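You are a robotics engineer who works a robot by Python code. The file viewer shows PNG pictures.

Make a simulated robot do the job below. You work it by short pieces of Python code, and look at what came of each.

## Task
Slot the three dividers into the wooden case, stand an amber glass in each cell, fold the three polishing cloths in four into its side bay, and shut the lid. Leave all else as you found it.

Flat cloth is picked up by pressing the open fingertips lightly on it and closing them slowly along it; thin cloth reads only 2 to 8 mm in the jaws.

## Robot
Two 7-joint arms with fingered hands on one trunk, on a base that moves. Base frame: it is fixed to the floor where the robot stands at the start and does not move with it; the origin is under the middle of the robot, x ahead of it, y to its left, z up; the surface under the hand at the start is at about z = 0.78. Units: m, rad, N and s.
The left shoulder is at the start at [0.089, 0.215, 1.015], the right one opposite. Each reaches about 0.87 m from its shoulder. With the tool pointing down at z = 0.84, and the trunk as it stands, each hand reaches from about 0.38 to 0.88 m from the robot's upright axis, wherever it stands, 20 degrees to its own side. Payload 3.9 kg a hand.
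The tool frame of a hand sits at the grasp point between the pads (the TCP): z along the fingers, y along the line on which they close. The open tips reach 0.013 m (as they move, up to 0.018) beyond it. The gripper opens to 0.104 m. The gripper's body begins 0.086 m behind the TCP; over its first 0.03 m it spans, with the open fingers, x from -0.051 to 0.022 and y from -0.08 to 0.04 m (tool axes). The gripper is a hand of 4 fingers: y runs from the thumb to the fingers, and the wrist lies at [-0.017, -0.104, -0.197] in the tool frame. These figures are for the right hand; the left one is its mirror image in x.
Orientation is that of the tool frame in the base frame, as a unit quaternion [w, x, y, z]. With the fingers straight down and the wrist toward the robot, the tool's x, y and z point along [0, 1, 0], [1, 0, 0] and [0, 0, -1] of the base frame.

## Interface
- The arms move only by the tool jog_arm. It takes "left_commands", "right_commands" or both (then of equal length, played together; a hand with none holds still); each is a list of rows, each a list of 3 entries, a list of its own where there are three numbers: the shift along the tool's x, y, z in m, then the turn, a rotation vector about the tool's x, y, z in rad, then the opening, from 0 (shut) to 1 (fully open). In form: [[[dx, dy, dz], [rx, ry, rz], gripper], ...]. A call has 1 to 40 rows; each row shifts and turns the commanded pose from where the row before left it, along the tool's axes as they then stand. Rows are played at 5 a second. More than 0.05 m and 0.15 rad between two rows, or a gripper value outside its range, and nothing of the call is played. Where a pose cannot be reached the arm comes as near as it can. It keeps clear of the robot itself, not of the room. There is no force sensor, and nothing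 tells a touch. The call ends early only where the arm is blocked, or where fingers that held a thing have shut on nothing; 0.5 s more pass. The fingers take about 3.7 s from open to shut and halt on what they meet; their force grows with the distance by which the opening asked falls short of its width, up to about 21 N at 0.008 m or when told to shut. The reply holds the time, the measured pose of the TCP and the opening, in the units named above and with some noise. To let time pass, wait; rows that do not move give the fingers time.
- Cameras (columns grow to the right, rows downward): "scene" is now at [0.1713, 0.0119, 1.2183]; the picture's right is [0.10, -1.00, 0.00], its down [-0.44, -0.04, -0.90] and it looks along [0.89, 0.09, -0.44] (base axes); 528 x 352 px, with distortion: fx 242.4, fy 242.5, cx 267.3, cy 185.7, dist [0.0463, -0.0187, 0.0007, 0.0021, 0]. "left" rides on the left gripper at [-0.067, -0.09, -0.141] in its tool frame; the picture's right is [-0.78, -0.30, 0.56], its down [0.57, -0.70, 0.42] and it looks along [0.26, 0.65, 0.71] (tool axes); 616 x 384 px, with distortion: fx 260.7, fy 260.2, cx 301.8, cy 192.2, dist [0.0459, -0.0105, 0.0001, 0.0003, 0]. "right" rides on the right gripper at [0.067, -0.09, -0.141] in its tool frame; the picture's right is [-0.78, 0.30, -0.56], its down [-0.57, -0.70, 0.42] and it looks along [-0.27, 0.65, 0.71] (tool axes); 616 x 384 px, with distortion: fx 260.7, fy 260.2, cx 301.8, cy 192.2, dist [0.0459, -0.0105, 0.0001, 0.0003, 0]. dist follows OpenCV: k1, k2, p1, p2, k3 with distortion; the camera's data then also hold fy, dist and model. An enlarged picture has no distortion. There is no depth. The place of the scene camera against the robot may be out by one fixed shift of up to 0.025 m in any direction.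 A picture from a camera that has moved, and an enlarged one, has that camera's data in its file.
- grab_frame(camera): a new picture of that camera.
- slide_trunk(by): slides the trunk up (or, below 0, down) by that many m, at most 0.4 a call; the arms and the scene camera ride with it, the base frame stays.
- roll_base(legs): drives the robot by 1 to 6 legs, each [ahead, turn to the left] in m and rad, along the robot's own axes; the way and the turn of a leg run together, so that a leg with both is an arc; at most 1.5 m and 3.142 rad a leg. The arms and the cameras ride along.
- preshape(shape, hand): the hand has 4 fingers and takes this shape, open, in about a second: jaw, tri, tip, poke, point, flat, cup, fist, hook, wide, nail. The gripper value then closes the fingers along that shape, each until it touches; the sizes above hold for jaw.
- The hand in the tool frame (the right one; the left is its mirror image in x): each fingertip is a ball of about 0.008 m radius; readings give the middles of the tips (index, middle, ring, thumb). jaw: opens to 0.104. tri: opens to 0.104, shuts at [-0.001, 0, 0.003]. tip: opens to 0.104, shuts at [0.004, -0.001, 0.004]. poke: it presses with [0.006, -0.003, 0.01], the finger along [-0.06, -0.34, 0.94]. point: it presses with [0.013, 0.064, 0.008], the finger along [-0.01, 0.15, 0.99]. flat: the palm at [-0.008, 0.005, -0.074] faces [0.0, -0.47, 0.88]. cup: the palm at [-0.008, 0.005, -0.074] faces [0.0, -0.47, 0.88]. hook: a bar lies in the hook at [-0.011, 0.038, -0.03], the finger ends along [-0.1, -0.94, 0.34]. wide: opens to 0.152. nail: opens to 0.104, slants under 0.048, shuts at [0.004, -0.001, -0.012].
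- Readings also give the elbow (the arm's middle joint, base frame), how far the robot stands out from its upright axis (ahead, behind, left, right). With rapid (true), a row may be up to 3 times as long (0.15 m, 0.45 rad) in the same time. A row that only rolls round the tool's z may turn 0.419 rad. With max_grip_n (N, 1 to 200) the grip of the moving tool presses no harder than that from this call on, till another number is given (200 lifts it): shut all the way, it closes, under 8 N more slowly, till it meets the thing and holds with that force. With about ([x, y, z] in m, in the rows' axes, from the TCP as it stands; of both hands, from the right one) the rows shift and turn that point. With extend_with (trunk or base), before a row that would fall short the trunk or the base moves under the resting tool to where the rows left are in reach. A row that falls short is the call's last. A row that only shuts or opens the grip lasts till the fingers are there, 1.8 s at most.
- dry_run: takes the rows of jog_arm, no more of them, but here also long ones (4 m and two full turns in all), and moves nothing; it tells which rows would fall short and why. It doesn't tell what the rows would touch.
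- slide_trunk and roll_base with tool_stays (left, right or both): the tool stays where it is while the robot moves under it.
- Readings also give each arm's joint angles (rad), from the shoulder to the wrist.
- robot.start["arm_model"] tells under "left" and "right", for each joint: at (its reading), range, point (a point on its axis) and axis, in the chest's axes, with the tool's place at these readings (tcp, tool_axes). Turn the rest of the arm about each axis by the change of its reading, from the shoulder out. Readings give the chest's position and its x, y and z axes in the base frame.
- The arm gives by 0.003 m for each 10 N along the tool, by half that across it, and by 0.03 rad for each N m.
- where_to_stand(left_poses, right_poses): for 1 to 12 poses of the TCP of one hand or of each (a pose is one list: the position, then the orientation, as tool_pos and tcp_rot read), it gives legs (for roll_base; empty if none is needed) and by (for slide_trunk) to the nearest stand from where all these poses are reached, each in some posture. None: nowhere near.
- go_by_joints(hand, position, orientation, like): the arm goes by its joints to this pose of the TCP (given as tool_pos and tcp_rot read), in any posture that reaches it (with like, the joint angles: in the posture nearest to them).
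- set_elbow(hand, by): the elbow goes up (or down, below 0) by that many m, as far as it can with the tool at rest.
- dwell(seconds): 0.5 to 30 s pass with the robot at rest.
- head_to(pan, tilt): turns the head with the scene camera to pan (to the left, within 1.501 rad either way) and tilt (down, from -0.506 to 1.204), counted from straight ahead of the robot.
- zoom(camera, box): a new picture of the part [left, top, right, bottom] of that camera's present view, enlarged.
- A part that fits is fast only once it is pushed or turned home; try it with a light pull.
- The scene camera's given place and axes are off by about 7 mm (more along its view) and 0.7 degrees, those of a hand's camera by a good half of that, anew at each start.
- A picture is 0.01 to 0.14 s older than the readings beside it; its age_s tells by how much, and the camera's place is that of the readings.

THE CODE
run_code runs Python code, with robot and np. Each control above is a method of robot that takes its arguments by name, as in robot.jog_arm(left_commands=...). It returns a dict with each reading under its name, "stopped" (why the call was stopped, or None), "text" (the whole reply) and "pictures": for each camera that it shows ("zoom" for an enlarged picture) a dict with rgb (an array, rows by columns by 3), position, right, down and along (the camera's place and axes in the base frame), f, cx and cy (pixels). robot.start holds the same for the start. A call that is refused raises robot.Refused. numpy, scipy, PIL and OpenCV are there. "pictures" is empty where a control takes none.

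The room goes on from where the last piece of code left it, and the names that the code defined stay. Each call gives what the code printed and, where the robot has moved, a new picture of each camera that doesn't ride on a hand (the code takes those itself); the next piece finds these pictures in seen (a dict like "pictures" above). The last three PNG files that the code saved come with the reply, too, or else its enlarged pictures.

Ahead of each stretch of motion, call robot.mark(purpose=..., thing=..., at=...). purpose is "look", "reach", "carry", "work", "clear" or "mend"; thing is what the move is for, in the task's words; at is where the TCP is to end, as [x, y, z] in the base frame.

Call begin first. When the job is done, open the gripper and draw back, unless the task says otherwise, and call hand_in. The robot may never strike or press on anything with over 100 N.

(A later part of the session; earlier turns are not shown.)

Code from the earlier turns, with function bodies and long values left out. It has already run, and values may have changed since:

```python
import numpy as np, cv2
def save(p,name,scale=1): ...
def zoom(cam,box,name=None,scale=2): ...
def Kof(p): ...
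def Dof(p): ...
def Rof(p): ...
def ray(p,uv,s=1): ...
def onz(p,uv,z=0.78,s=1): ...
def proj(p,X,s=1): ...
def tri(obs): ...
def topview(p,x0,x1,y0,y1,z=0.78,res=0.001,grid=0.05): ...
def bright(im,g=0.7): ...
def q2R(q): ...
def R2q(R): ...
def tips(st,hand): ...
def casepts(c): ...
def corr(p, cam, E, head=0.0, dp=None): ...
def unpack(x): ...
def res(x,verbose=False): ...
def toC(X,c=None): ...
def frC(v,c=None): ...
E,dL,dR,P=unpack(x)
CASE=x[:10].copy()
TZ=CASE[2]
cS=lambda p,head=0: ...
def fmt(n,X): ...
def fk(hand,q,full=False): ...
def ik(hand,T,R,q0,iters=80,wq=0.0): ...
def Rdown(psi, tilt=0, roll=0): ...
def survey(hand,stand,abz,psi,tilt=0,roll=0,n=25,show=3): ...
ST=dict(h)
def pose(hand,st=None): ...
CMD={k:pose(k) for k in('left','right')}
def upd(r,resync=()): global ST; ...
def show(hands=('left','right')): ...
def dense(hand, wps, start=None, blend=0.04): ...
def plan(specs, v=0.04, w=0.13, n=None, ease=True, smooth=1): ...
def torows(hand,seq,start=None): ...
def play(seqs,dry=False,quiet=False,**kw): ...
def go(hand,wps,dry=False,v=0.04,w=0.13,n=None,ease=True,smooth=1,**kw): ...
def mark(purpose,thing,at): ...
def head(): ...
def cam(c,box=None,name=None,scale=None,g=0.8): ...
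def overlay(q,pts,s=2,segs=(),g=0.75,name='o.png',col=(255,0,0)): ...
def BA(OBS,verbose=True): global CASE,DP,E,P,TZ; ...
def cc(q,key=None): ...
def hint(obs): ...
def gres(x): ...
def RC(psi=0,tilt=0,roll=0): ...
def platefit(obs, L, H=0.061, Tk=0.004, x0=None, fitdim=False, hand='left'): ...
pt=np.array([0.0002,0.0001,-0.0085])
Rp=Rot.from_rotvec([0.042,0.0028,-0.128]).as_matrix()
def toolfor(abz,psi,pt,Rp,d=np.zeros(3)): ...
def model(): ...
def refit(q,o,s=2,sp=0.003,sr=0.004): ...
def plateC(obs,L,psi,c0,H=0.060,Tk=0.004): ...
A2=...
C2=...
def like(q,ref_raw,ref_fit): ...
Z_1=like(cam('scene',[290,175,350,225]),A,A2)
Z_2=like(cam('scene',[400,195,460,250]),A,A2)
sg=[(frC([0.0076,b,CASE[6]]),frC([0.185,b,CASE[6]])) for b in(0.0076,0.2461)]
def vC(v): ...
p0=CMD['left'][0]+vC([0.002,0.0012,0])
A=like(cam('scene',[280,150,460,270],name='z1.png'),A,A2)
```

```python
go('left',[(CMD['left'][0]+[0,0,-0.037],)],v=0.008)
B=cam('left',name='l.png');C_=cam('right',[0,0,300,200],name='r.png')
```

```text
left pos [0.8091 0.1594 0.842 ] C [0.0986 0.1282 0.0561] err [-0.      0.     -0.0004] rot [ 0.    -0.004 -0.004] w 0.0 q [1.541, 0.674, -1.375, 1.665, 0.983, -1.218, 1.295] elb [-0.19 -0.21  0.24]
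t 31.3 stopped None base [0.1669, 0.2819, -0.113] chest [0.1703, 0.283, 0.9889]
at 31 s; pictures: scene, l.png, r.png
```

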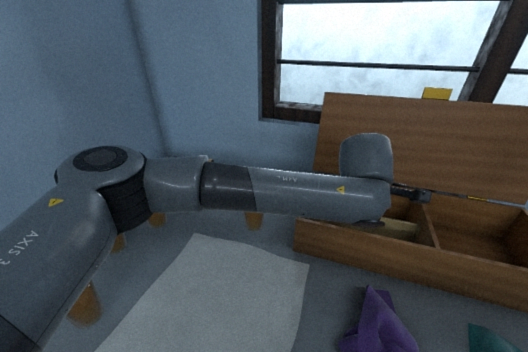

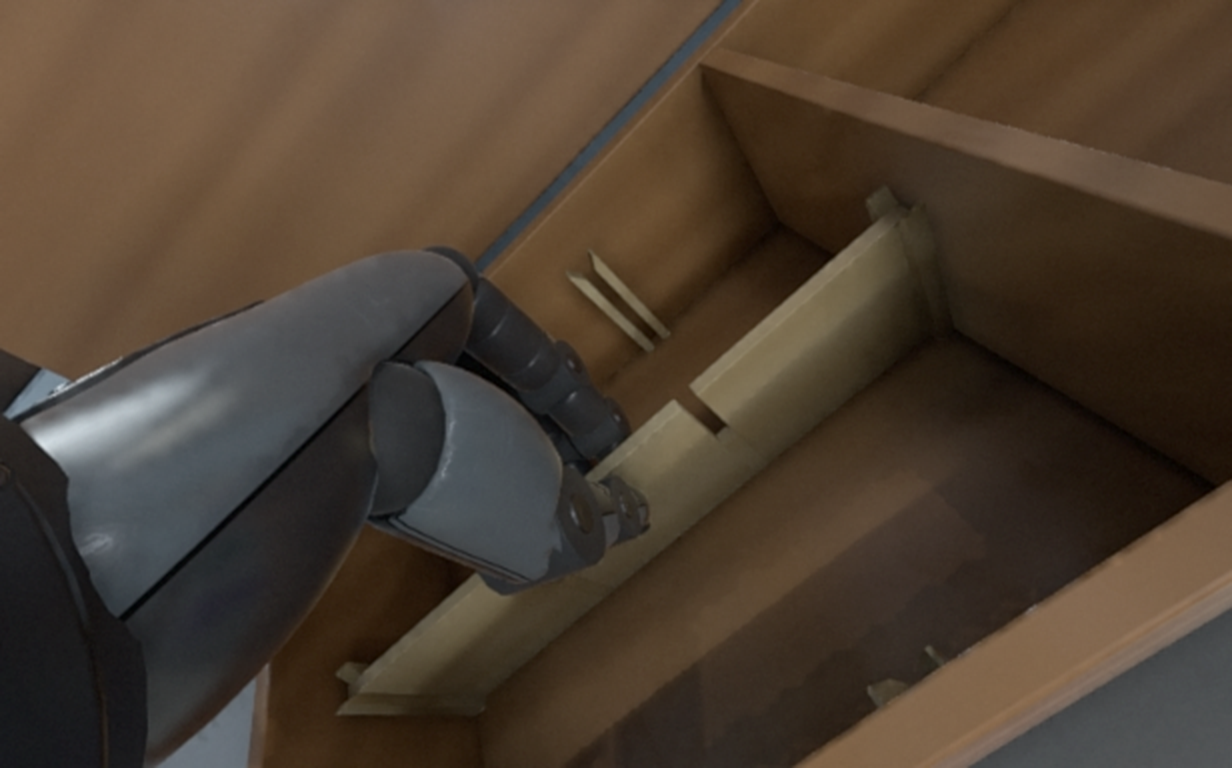

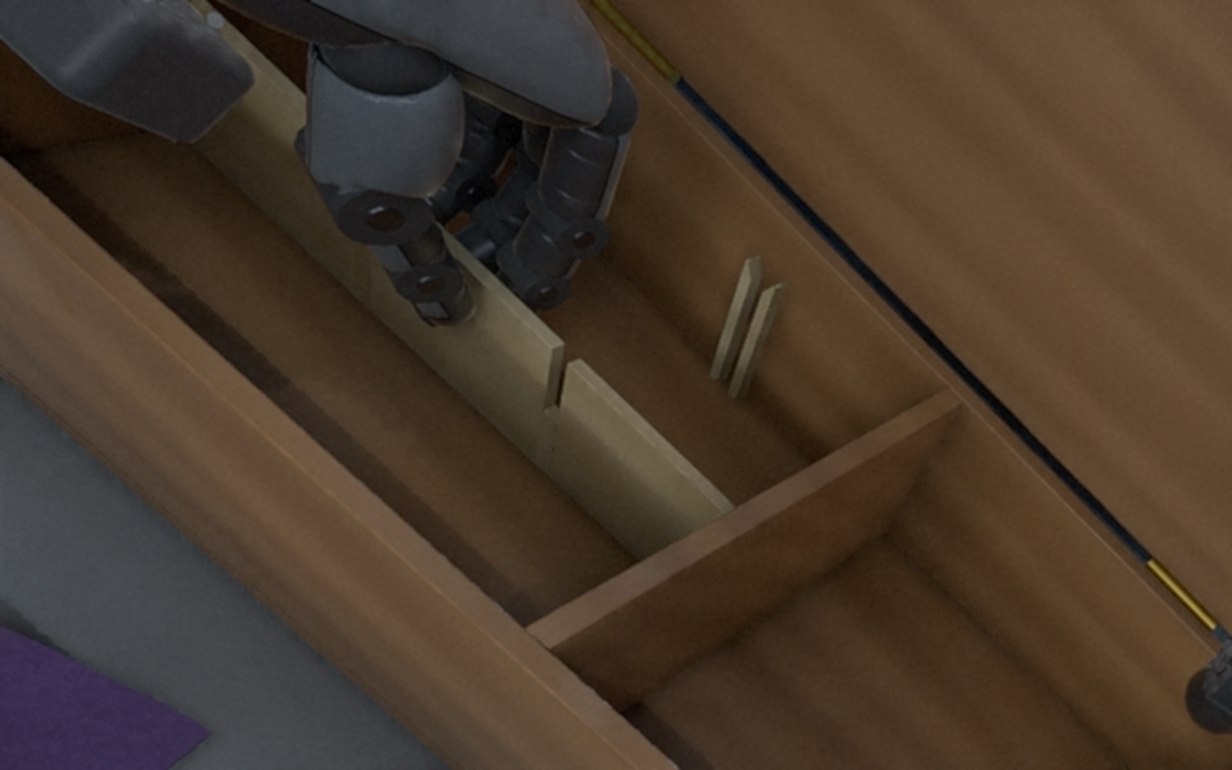

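```python
pL=CMD['left'][0].copy()
mark('clear','long divider',pL+[0,0,0.08])
go('left',[(pL,None,0.2)],n=1,quiet=True)
gt,gR=toolfor([0.0465+0.048,-0.4597,0.066],np.pi/2,pt,Rp,DP['L3'])
wp=[(pL+[0,0,0.03],),(pL+vC([-0.005,-0.03,0.09]),),(frC([0.085,-0.30,0.17]),RC(1.2)),(gt+[0,0,0.075],gR),(gt+[0,0,0.04],)]
r=go('left',wp,dry=True)
if 'every row' in r['text']:
    mark('reach','short divider',gt)
    go('left',wp,v=[0.02,0.04,0.045,0.045,0.03])
    B=cam('left');A=cam('scene',[280,150,460,270],name='z1.png')
    B=dict(B,**cc(B,'L3'));overlay(B,[P[n] for n in('d2F','d2B','d1F','d1B')],name='o.png')
```

```text
dry 20 every row is in reach
left fingertips at the last pose, as now bent (base frame): [[0.903, 0.759, 0.878], [0.885, 0.764, 0.878], [0.865, 0.769, 0.882], [0.885, 0.725, 0.878]]
left pos [0.8904 0.7442 0.8813] C [ 0.0959 -0.4622  0.0954] err [-0.0001  0.0004 -0.0008] rot [ 0.002 -0.     0.   ] w 0.0198 q [1.431, 1.269, -1.417, 1.216, 1.093, -1.569, 1.669] elb [-0.29 -0.35  0.26]
t 37.3 stopped None base [0.1669, 0.2819, -0.113] chest [0.1702, 0.2832, 0.9884]
at 37 s; pictures: scene, z1.png, o.png
```

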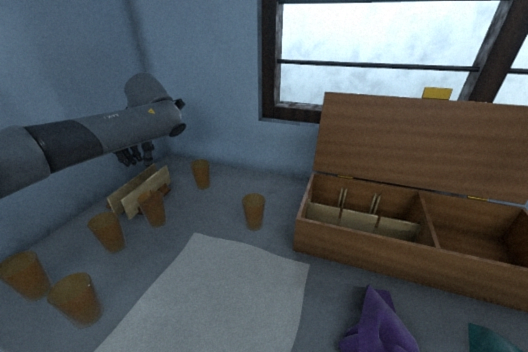

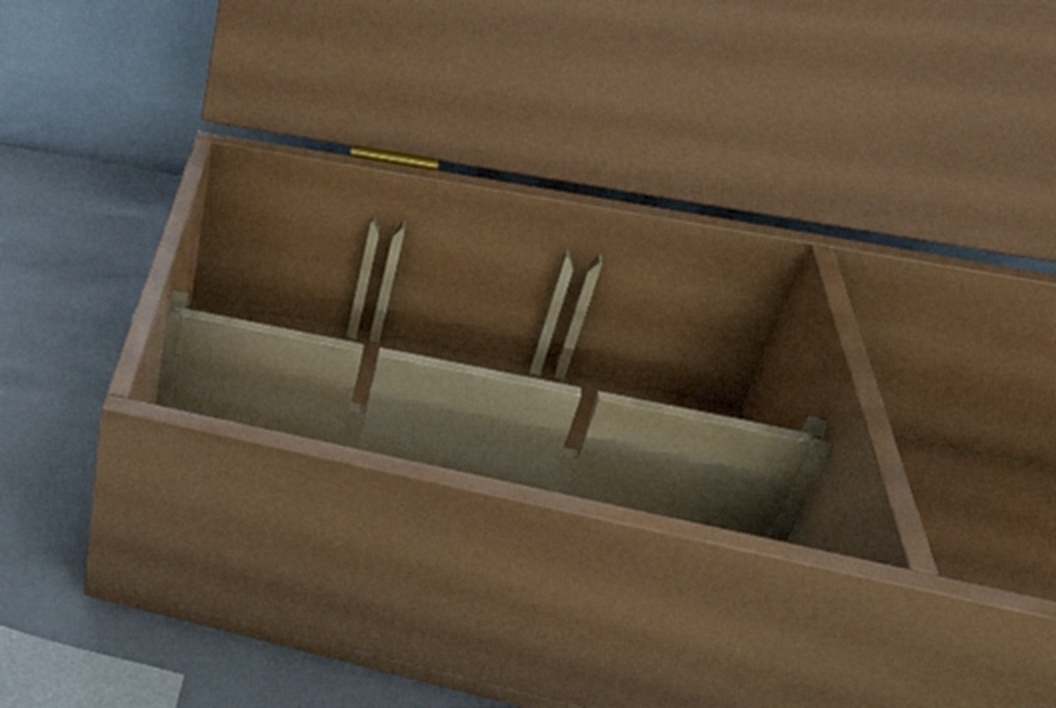

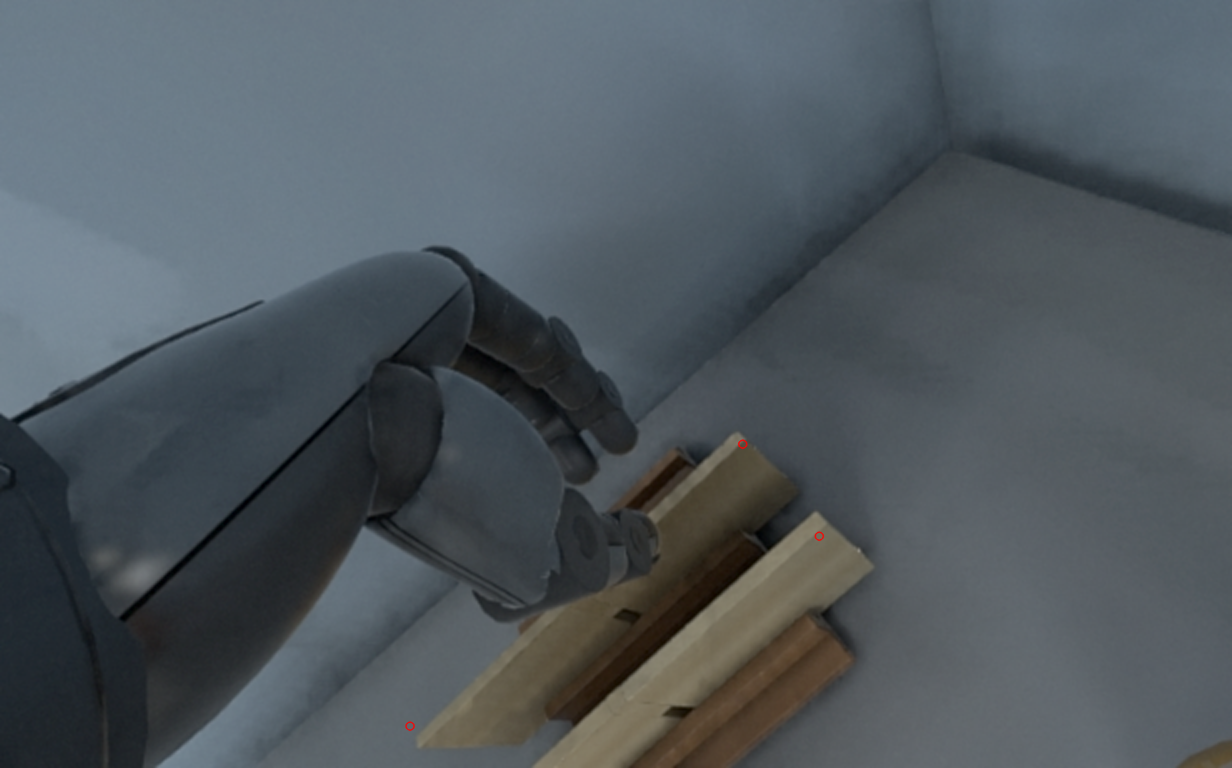

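```python
A=cam('scene',[90,140,190,230],name='z1.png')
for n,uv in (('d2B',(741,437)),('d2F',(418,741)),('d1B',(821,518))): print(n,toC(onz(B,uv,TZ+0.066,2)),toC(P[n]))
overlay(A,[P[n] for n in('d2F','d2B','d1F','d1B')]+list(tips(ST,'left')+DP['L3']),name='z1.png')
```

```text
d2B [ 0.136  -0.4623  0.066 ] [ 0.1348 -0.46    0.0658]
d2F [-0.038  -0.4512  0.066 ] [-0.0418 -0.4588  0.066 ]
d1B [ 0.1387 -0.4235  0.066 ] [ 0.1348 -0.42    0.0654]
at 37 s; pictures: z1.png
```

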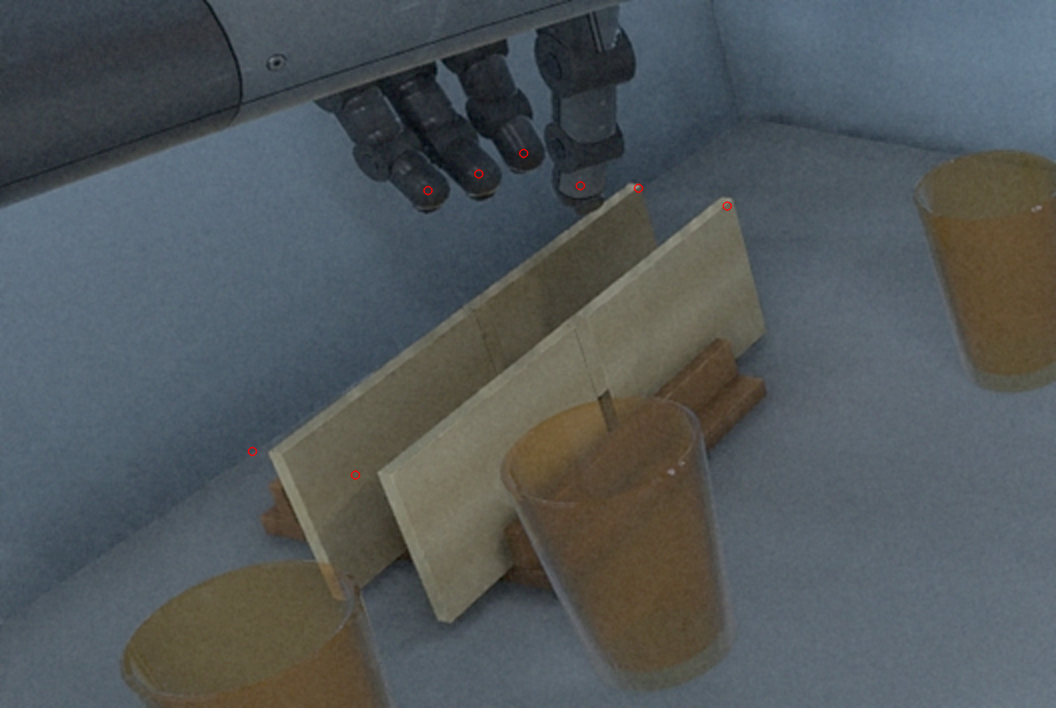

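```python
F_=toC(tri([(B,(418,741),2),(A,(276,453),2)])[0]);B_=toC(tri([(B,(741,437),2),(A,(634,185),2)])[0]);d1B_=toC(tri([(B,(821,518),2),(A,(728,199),2)])[0]);d1F_=toC(onz(A,(386,474),TZ+0.066,2))
print(F_,B_,d1F_,d1B_)
u=(B_-F_);ang=np.arctan2(-u[1],u[0]);u/=np.linalg.norm(u);c=(F_+B_)/2+u*0.048;print(ang,c)
gt,gR=toolfor([c[0],c[1],0.0655],np.pi/2+ang,pt,Rp,DP['L3'])
mark('reach','short divider',gt)
go('left',[(gt+[0,0,0.022],gR),(gt,)],v=[0.012,0.012],quiet=True)
go('left',[(gt,None,0.0)],n=1,quiet=True);print(ST['left_fingertips'])
mark('carry','short divider',frC([0.048,0.1666,0.16]))
go('left',[(gt+[0,0,0.03],),(gt+[0,0,0.10],)],v=[0.012,0.03])
print(ST['left_fingertips'])
A=cam('scene',[60,100,200,230],name='z1.png');B=cam('left',name='l.png')
```

```text
[-0.0393 -0.452   0.065 ] [ 0.1359 -0.4625  0.066 ] [-0.0377 -0.411   0.066 ] [ 0.1389 -0.4232  0.0656]
0.05983400370318021 [ 0.0962 -0.4601  0.0658]
[[-0.0072, 0.0082, 0.0037], [0.011, 0.005, 0.004], [0.0302, 0.0026, 0.0004], [0.0006, -0.0095, 0.0014]]
left pos [0.8918 0.7439 0.9405] C [ 0.0973 -0.4621  0.1546] err [-0.0004 -0.0001 -0.0011] rot [ 0.004  0.    -0.   ] w 0.0 q [1.532, 1.211, -1.398, 1.084, 1.094, -1.677, 1.606] elb [-0.27 -0.33  0.28]
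t 41.8 stopped None base [0.1669, 0.2819, -0.113] chest [0.1704, 0.2829, 0.9882]
[[-0.0072, 0.0082, 0.0037], [0.0106, 0.0054, 0.0044], [0.0302, 0.0026, 0.0004], [0.0006, -0.0095, 0.0014]]
at 42 s; pictures: scene, z1.png, l.png
```

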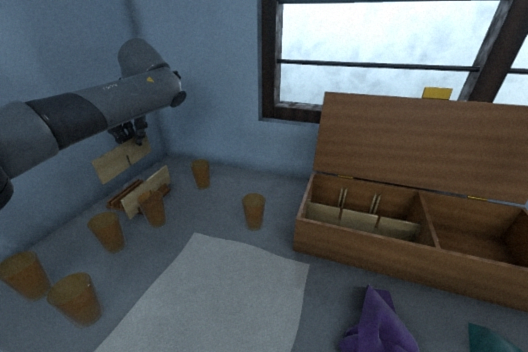

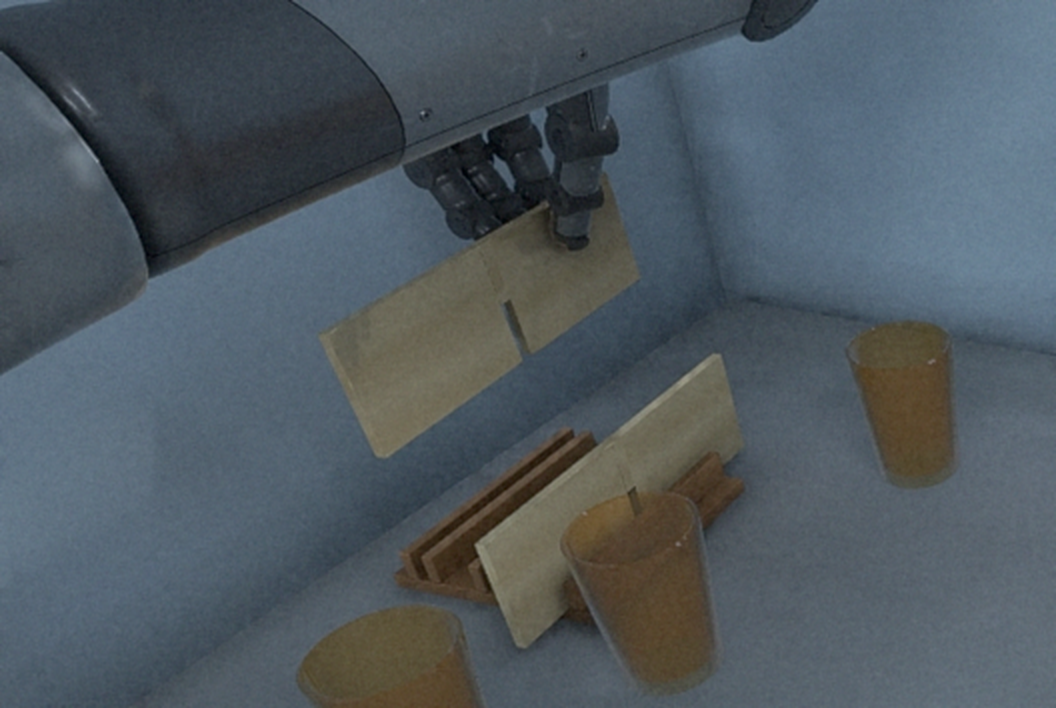

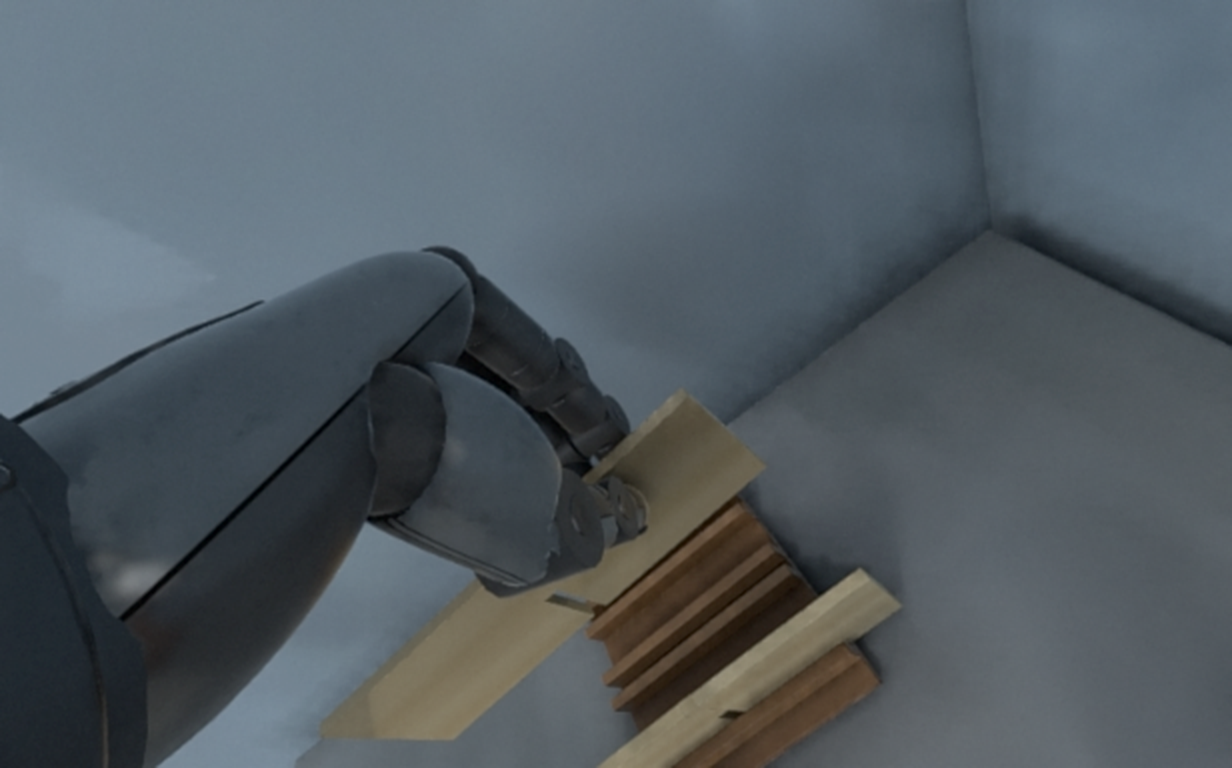

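```python
oL=(B,2,{(-1,1,0):(681,389),(-1,-1,0):(689,395),(-1,-1,1):(767,467),(1,-1,0):(322,737),(1,1,0):(321,725),(1,-1,1):(454,740)})
oS=(A,2,{(1,1,0):(319,335),(1,-1,0):(328,338),(1,-1,1):(385,459),(1,1,1):(376,456),(-1,-1,0):(606,174),(-1,-1,1):(640,278)})
pt2,Rp2,dd=platefit([oL,oS],0.1755,H=0.06,x0=[0.048,0,-0.01,0,0,-0.13],fitdim=True)
d1F_=toC(onz(A,(481,545),TZ+0.066,2));d1B_=toC(tri([(A,(718,354),2),(dict(B,**cc(B,'L3')),(863,573),2)])[0]);print(d1F_,d1B_)
p1,R1_=toolfor([0.0964,0.1666,0.163],-np.pi/2,pt2,Rp2)
wp=[(frC([0.07,-0.30,0.19]),RC(0.9)),(frC([0.05,-0.10,0.195]),RC(-0.2)),(frC([0.048,0.10,0.185]),RC(-1.3)),(p1,R1_)]
r=go('left',wp,dry=True)
print(toC(p1), toC(ST['right_tool_pos']))
```

```text
plate [ 0.0476 -0.0063 -0.0078  0.0798 -0.0108 -0.1522  0.1765  0.0588  0.0002 -0.0004  0.0012] res [ 2.   0.1  0.4  1.7 -0.5 -0.8 -1.3 -0.   0.1 -0.1 -1.1 -1.4 -0.3  1.2 -1.2 -1.   1.5 -0.7  2.7  1.4 -1.8 -0.7 -0.9  0.   0.2 -0.3  0.9  0.7 -0.9]
[-0.0375 -0.411   0.066 ] [ 0.1388 -0.4228  0.0662]
dry 27 every row is in reach
left fingertips at the last pose, as now bent (base frame): [[0.744, 0.123, 0.938], [0.762, 0.12, 0.938], [0.78, 0.117, 0.941], [0.755, 0.137, 0.939]]
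[0.0484 0.1662 0.1549] [-0.0109  0.4024  0.2197]
at 42 s; pictures: scene
```

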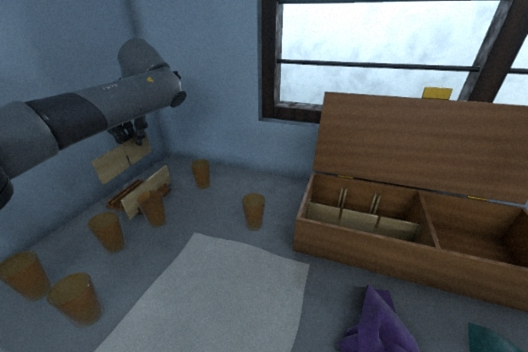

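```python
mark('carry','short divider',p1)
go('left',wp,v=0.045,w=0.14)
A=cam('scene',[320,130,480,270],name='z1.png');B=cam('left',name='l.png');C_=cam('right',[0,0,300,200],name='r.png')
```

```text
left pos [0.7529 0.1285 0.9412] C [0.0473 0.1668 0.1553] err [-0.0011 -0.0004  0.0005] rot [ 0.001 -0.007  0.   ] w 0.0 q [1.58, 0.538, -0.935, 1.196, 2.004, -1.377, -0.742] elb [-0.18 -0.17  0.26]
t 47.2 stopped None base [0.1669, 0.2819, -0.113] chest [0.1704, 0.2827, 0.9885]
at 47 s; pictures: scene, z1.png, l.png, r.png
```

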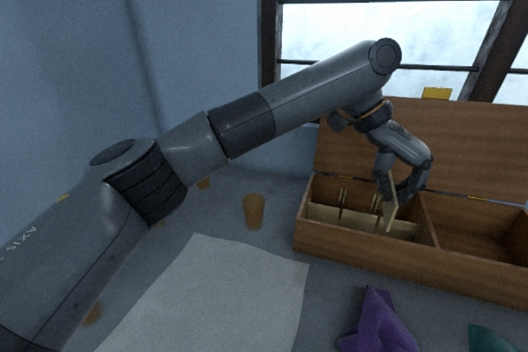

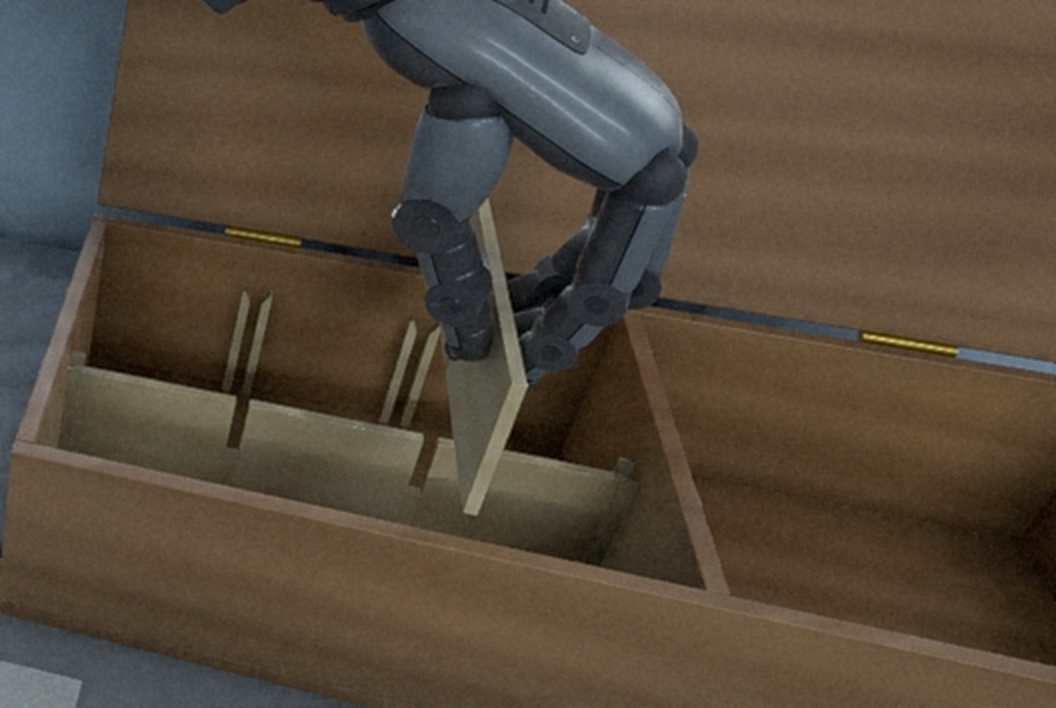

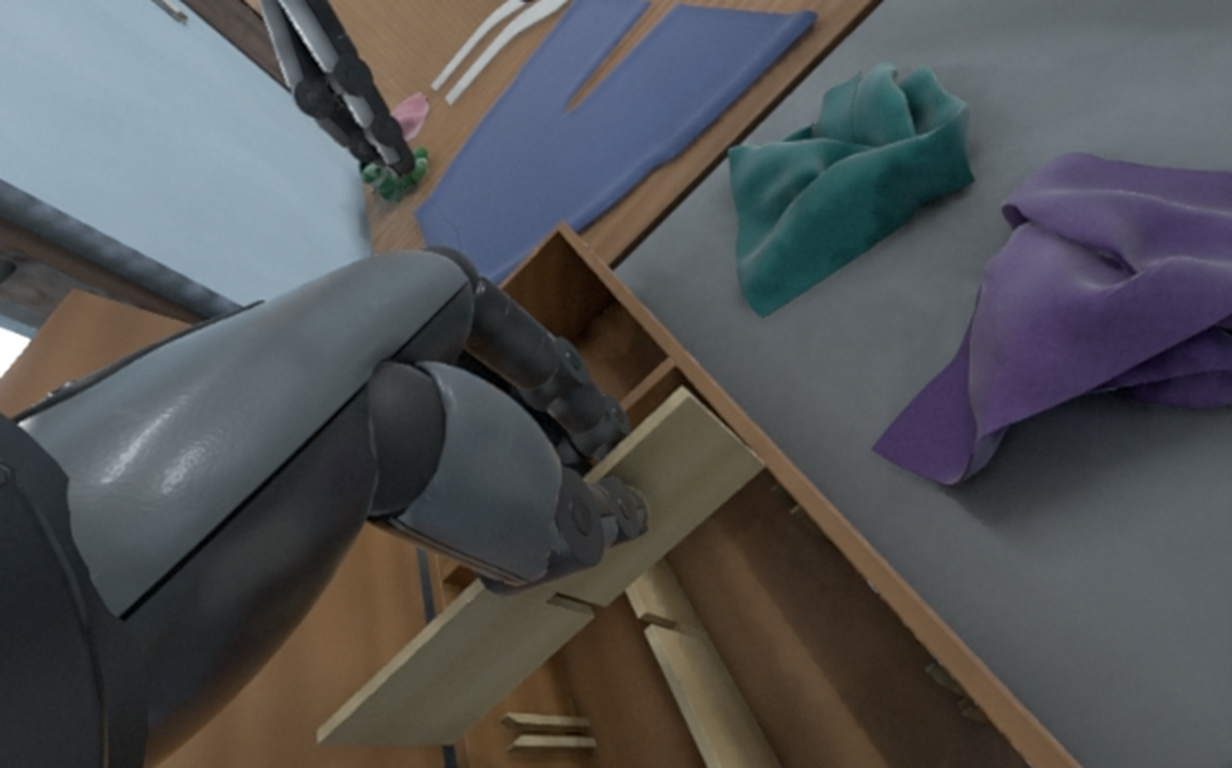

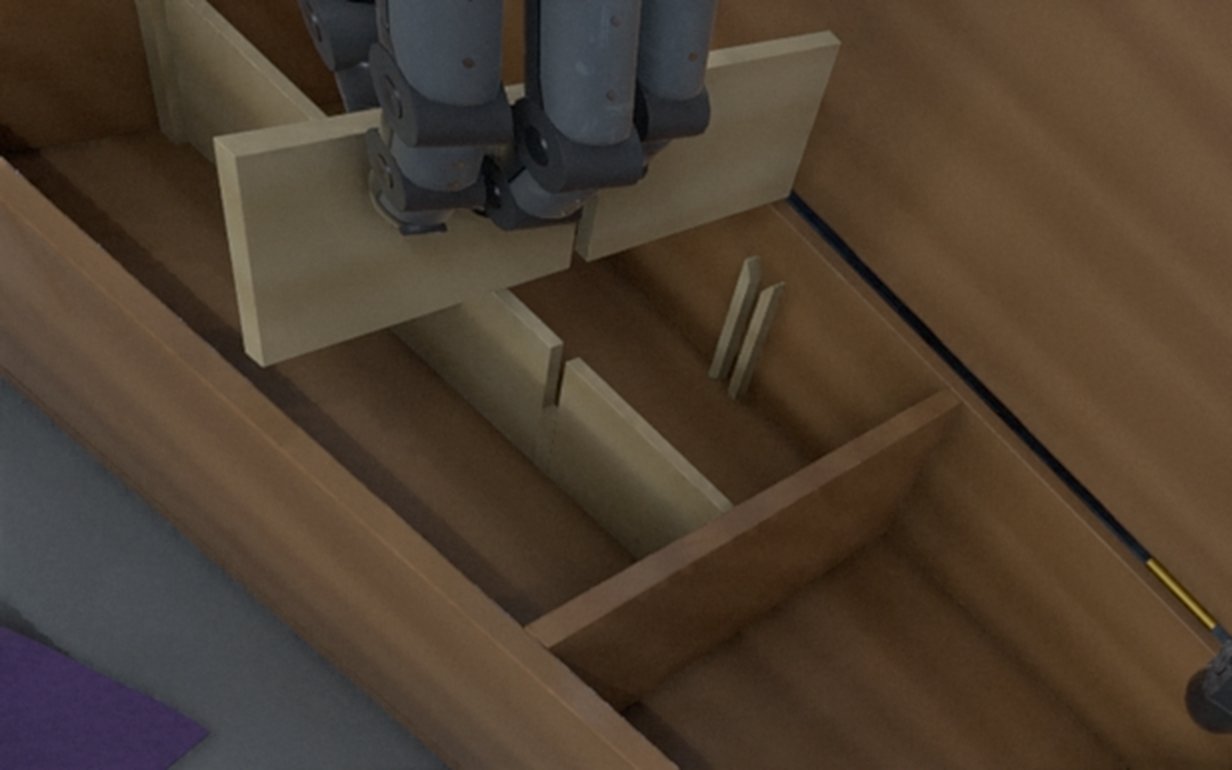

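```python
A3=like(A,A,A2);C3=like(C_,C_,C2)
B3=refit(B,dict(FRT=(563,222),PFR=(669,357),PFL=(677,367),pc=(872,448),gBlb=(595,744),gBrb=(589,724),lidTR=(74,290)))
oS=(A3,2,{(-1,-1,0):(512,383),(-1,1,0):(528,387),(-1,-1,1):(463,512),(-1,1,1):(477,515),(1,1,0):(488,200)})
oR=(C3,2,{(-1,-1,0):(214,138),(-1,1,0):(235,157),(-1,-1,1):(246,351),(-1,1,1):(263,366),(1,-1,0):(830,32),(1,1,0):(840,42),(1,1,1):(787,199)})
oL=(B3,2,{(-1,1,0):(681,387),(-1,-1,0):(689,394),(-1,-1,1):(765,467),(1,-1,0):(318,742),(1,1,0):(317,730),(1,-1,1):(453,744)})
plateC([oS,oR],0.1755,-np.pi/2,[0.0964,0.1666,0.163]);pc_,Rc_=plateC([oS,oR,oL],0.1755,-np.pi/2,[0.0964,0.1666,0.163])
for uv in((424,434),(439,437),(237,396),(251,399)): print(toC(onz(A3,uv,TZ+0.067,2)))
for uv in((563,344),(576,358)): print(toC(onz(C3,uv,TZ+0.067,2)))
```

```text
left refit [-0.0021  0.0006  0.001   0.0024  0.0028 -0.0001] [-0.3 -0.9  0.2  0.5 -0.8 -1.6  1.   1.5  0.  -0.4 -0.3 -0.3  0.2  0.6]
top centre [0.0928 0.166  0.1657] rot [ 0.0102  0.0076 -0.0047] dims [0.1734 0.0599] res [  2.4  -1.2  -0.6  -2.7   0.1  -1.1  -2.   -1.6  -3.1 -51.2   0.1   2.4  -3.6  -0.4   1.8   2.2  -1.1  -0.    0.3   1.4   0.1   1.8  -0.2  -0.8  -3.2  -0.2]
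corners [[0.18   0.165  0.1065]
 [0.0066 0.1658 0.1052]
 [0.1795 0.1656 0.1664]
 [0.0062 0.1664 0.1651]]
top centre [0.0945 0.1649 0.1647] rot [ 0.0054 -0.0014 -0.0137] dims [0.1758 0.0597] res [  1.   -1.6  -2.   -3.2  -0.1  -0.8  -2.2  -1.3  -9.4 -51.1   1.8   2.   -1.8  -0.9   1.6   2.6  -1.1   0.3   0.2   1.   -0.1   1.2  -0.2  -2.    1.3  -0.6
  -0.2  -0.2   1.2  -1.1  -0.5  -0.6   0.9  -0.9  -0.   -0.7   0.4  -0.4]
corners [[0.1823 0.1633 0.1048]
 [0.0066 0.1658 0.1051]
 [0.1824 0.1637 0.1646]
 [0.0067 0.1661 0.1648]]
[0.0971 0.1631 0.067 ]
[0.0971 0.1692 0.067 ]
[0.0978 0.0836 0.067 ]
[0.0976 0.0898 0.067 ]
[0.0976 0.1635 0.067 ]
[0.0972 0.1693 0.067 ]
at 47 s; pictures: none, as the robot has not moved
```

```python
def correct(pc_,Rc_,tabz,psi,hand='left'):
    dR=RC(psi)@Rc_.T;p_,R_=CMD[hand]
    return frC(tabz)+dR@(p_-pc_),dR@R_
p0,R0_=correct(pc_,Rc_,[0.0965,0.1663,0.161],-np.pi/2)
mark('carry','short divider',p0+[0,0,-0.094])
go('left',[(p0,R0_),(p0+[0,0,-0.024],)],v=[0.003,0.006])
A=cam('scene',[320,130,480,270],name='z1.png');B=cam('left',name='l.png');C_=cam('right',[0,0,300,200],name='r.png')
```

```text
left pos [0.7546 0.1272 0.9138] C [0.0492 0.1679 0.1279] err [-0.0012 -0.0006  0.0008] rot [-0.001 -0.002  0.001] w 0.0 q [1.543, 0.539, -0.967, 1.213, 2.004, -1.333, -0.782] elb [-0.18 -0.17  0.24]
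t 48.9 stopped None base [0.1669, 0.2819, -0.113] chest [0.1702, 0.283, 0.9885]
at 49 s; pictures: scene, z1.png, l.png, r.png
```

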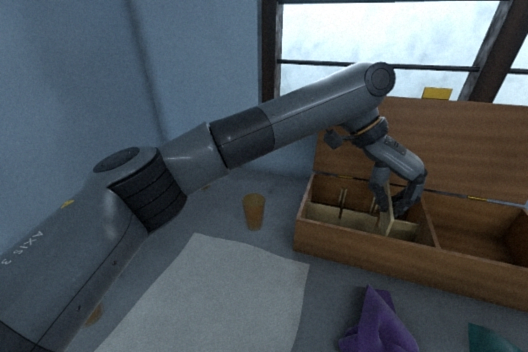

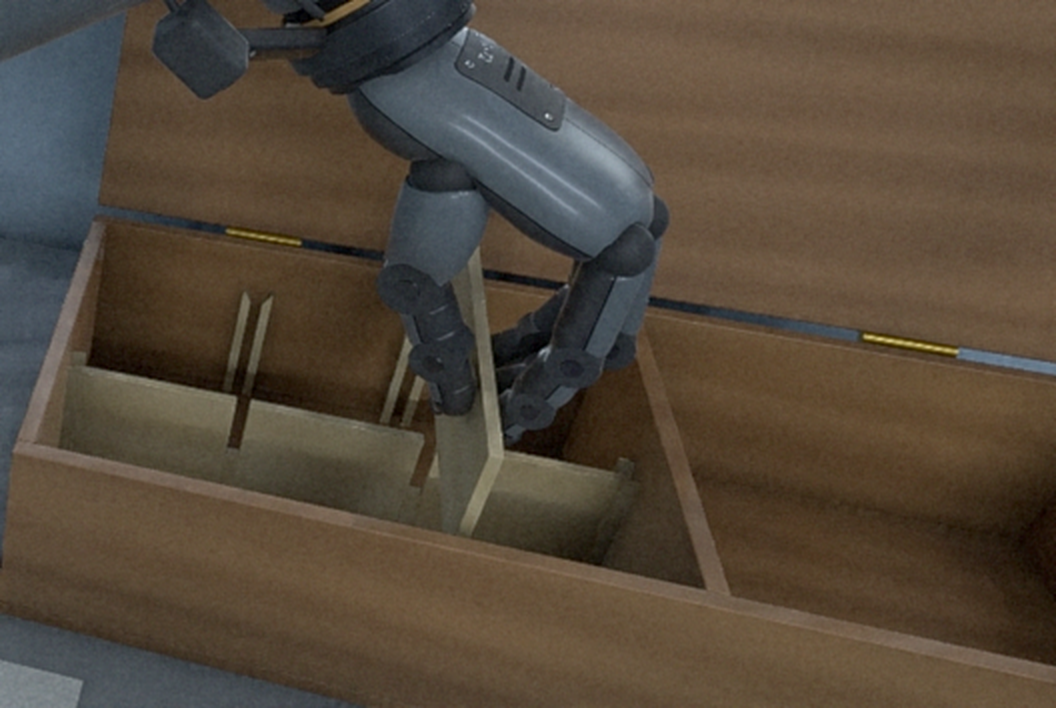

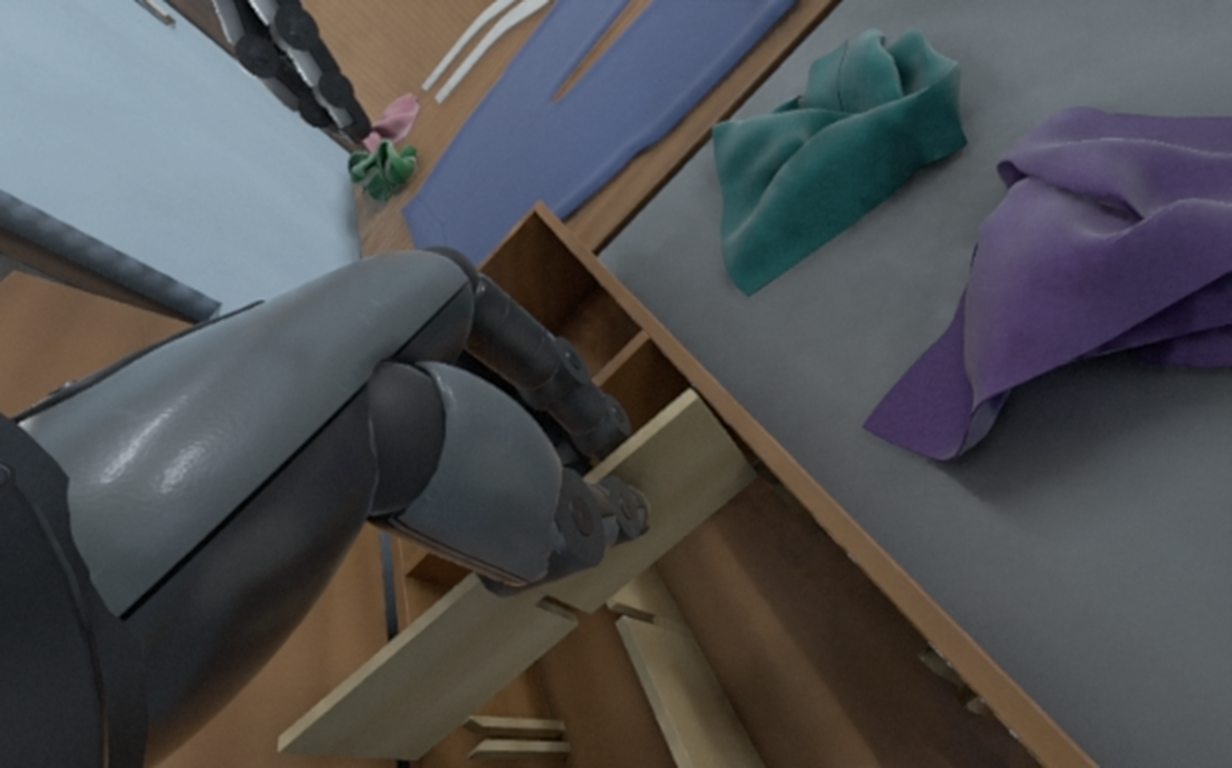

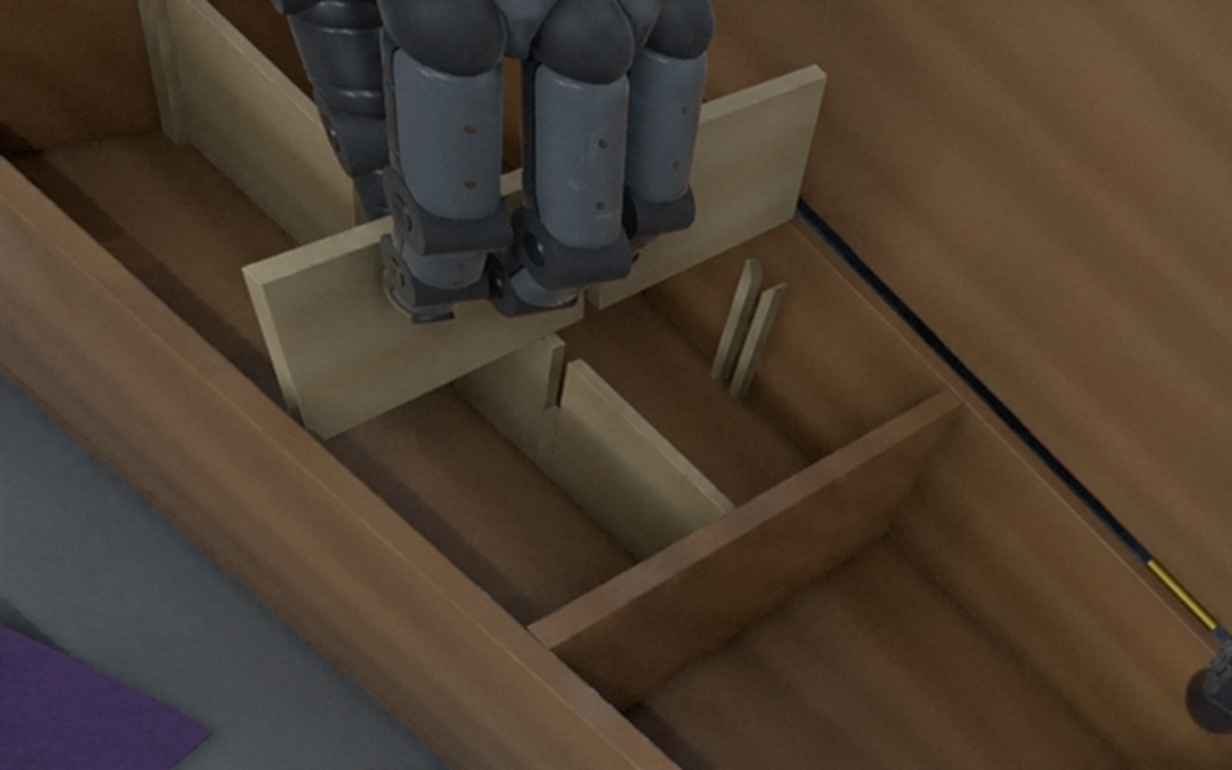

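```python
A3=like(A,A,A2);C3=like(C_,C_,C2)
B3=refit(B,dict(FRT=(540,201),PFR=(643,328),PFL=(651,338),pc=(863,427),gBlb=(569,747),gBrb=(563,726),lidTR=(13,270)))
oS=(A3,2,{(-1,-1,0):(488,453),(-1,1,0):(503,457)})
oR=(C3,2,{(-1,-1,0):(242,269),(-1,1,0):(263,285),(-1,1,1):(323,440),(1,-1,0):(815,65),(1,1,0):(826,76),(1,1,1):(794,217)})
oL=(B3,2,{(-1,1,0):(692,388),(-1,-1,0):(699,394),(-1,-1,1):(757,476),(1,-1,0):(279,750),(1,1,0):(278,738),(1,-1,1):(416,760)})
pc_,Rc_=plateC([oS,oR,oL],0.1755,-np.pi/2,[0.0964,0.1666,0.14])
Zq=like(cam('right',[140,10,250,110]),C_,C2);overlay(Zq,[],segs=[(frC([a,0.1,CASE[6]]),frC([a,0.24,CASE[6]])) for a in(0.1852,0.1928)],name='o1.png')
Zq=like(cam('right',[20,50,130,150]),C_,C2);overlay(Zq,[],segs=[(frC([a,0.1,CASE[6]]),frC([a,0.24,CASE[6]])) for a in(0.0,0.0076)],name='o2.png')
cam('left',[170,300,300,384],name='o3.png');
```

```text
left refit [-0.0023  0.0003  0.001   0.001   0.0041 -0.0018] [-0.4 -1.3  0.1  1.4 -1.  -0.9  0.4 -0.6  0.2  0.5  0.   0.2  0.7  0. ]
top centre [0.0949 0.165  0.1424] rot [-0.0164  0.1137 -0.0273] dims [0.1761 0.0589] res [  1.5   0.7  -1.1  -1.2   2.7   1.5  -2.6  -0.9 -10.5   4.9   0.6   0.4  -0.7  -1.   -2.1   0.   -1.7   2.   -1.9   3.1  -0.6  -0.2  -1.7   0.4   0.1  -0.7
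  -0.7  -1.7   0.8  -1.7]
corners [[0.189  0.1634 0.0939]
 [0.0142 0.1683 0.074 ]
 [0.1823 0.1625 0.1524]
 [0.0075 0.1675 0.1325]]
at 49 s; pictures: o1.png, o2.png, o3.png
```

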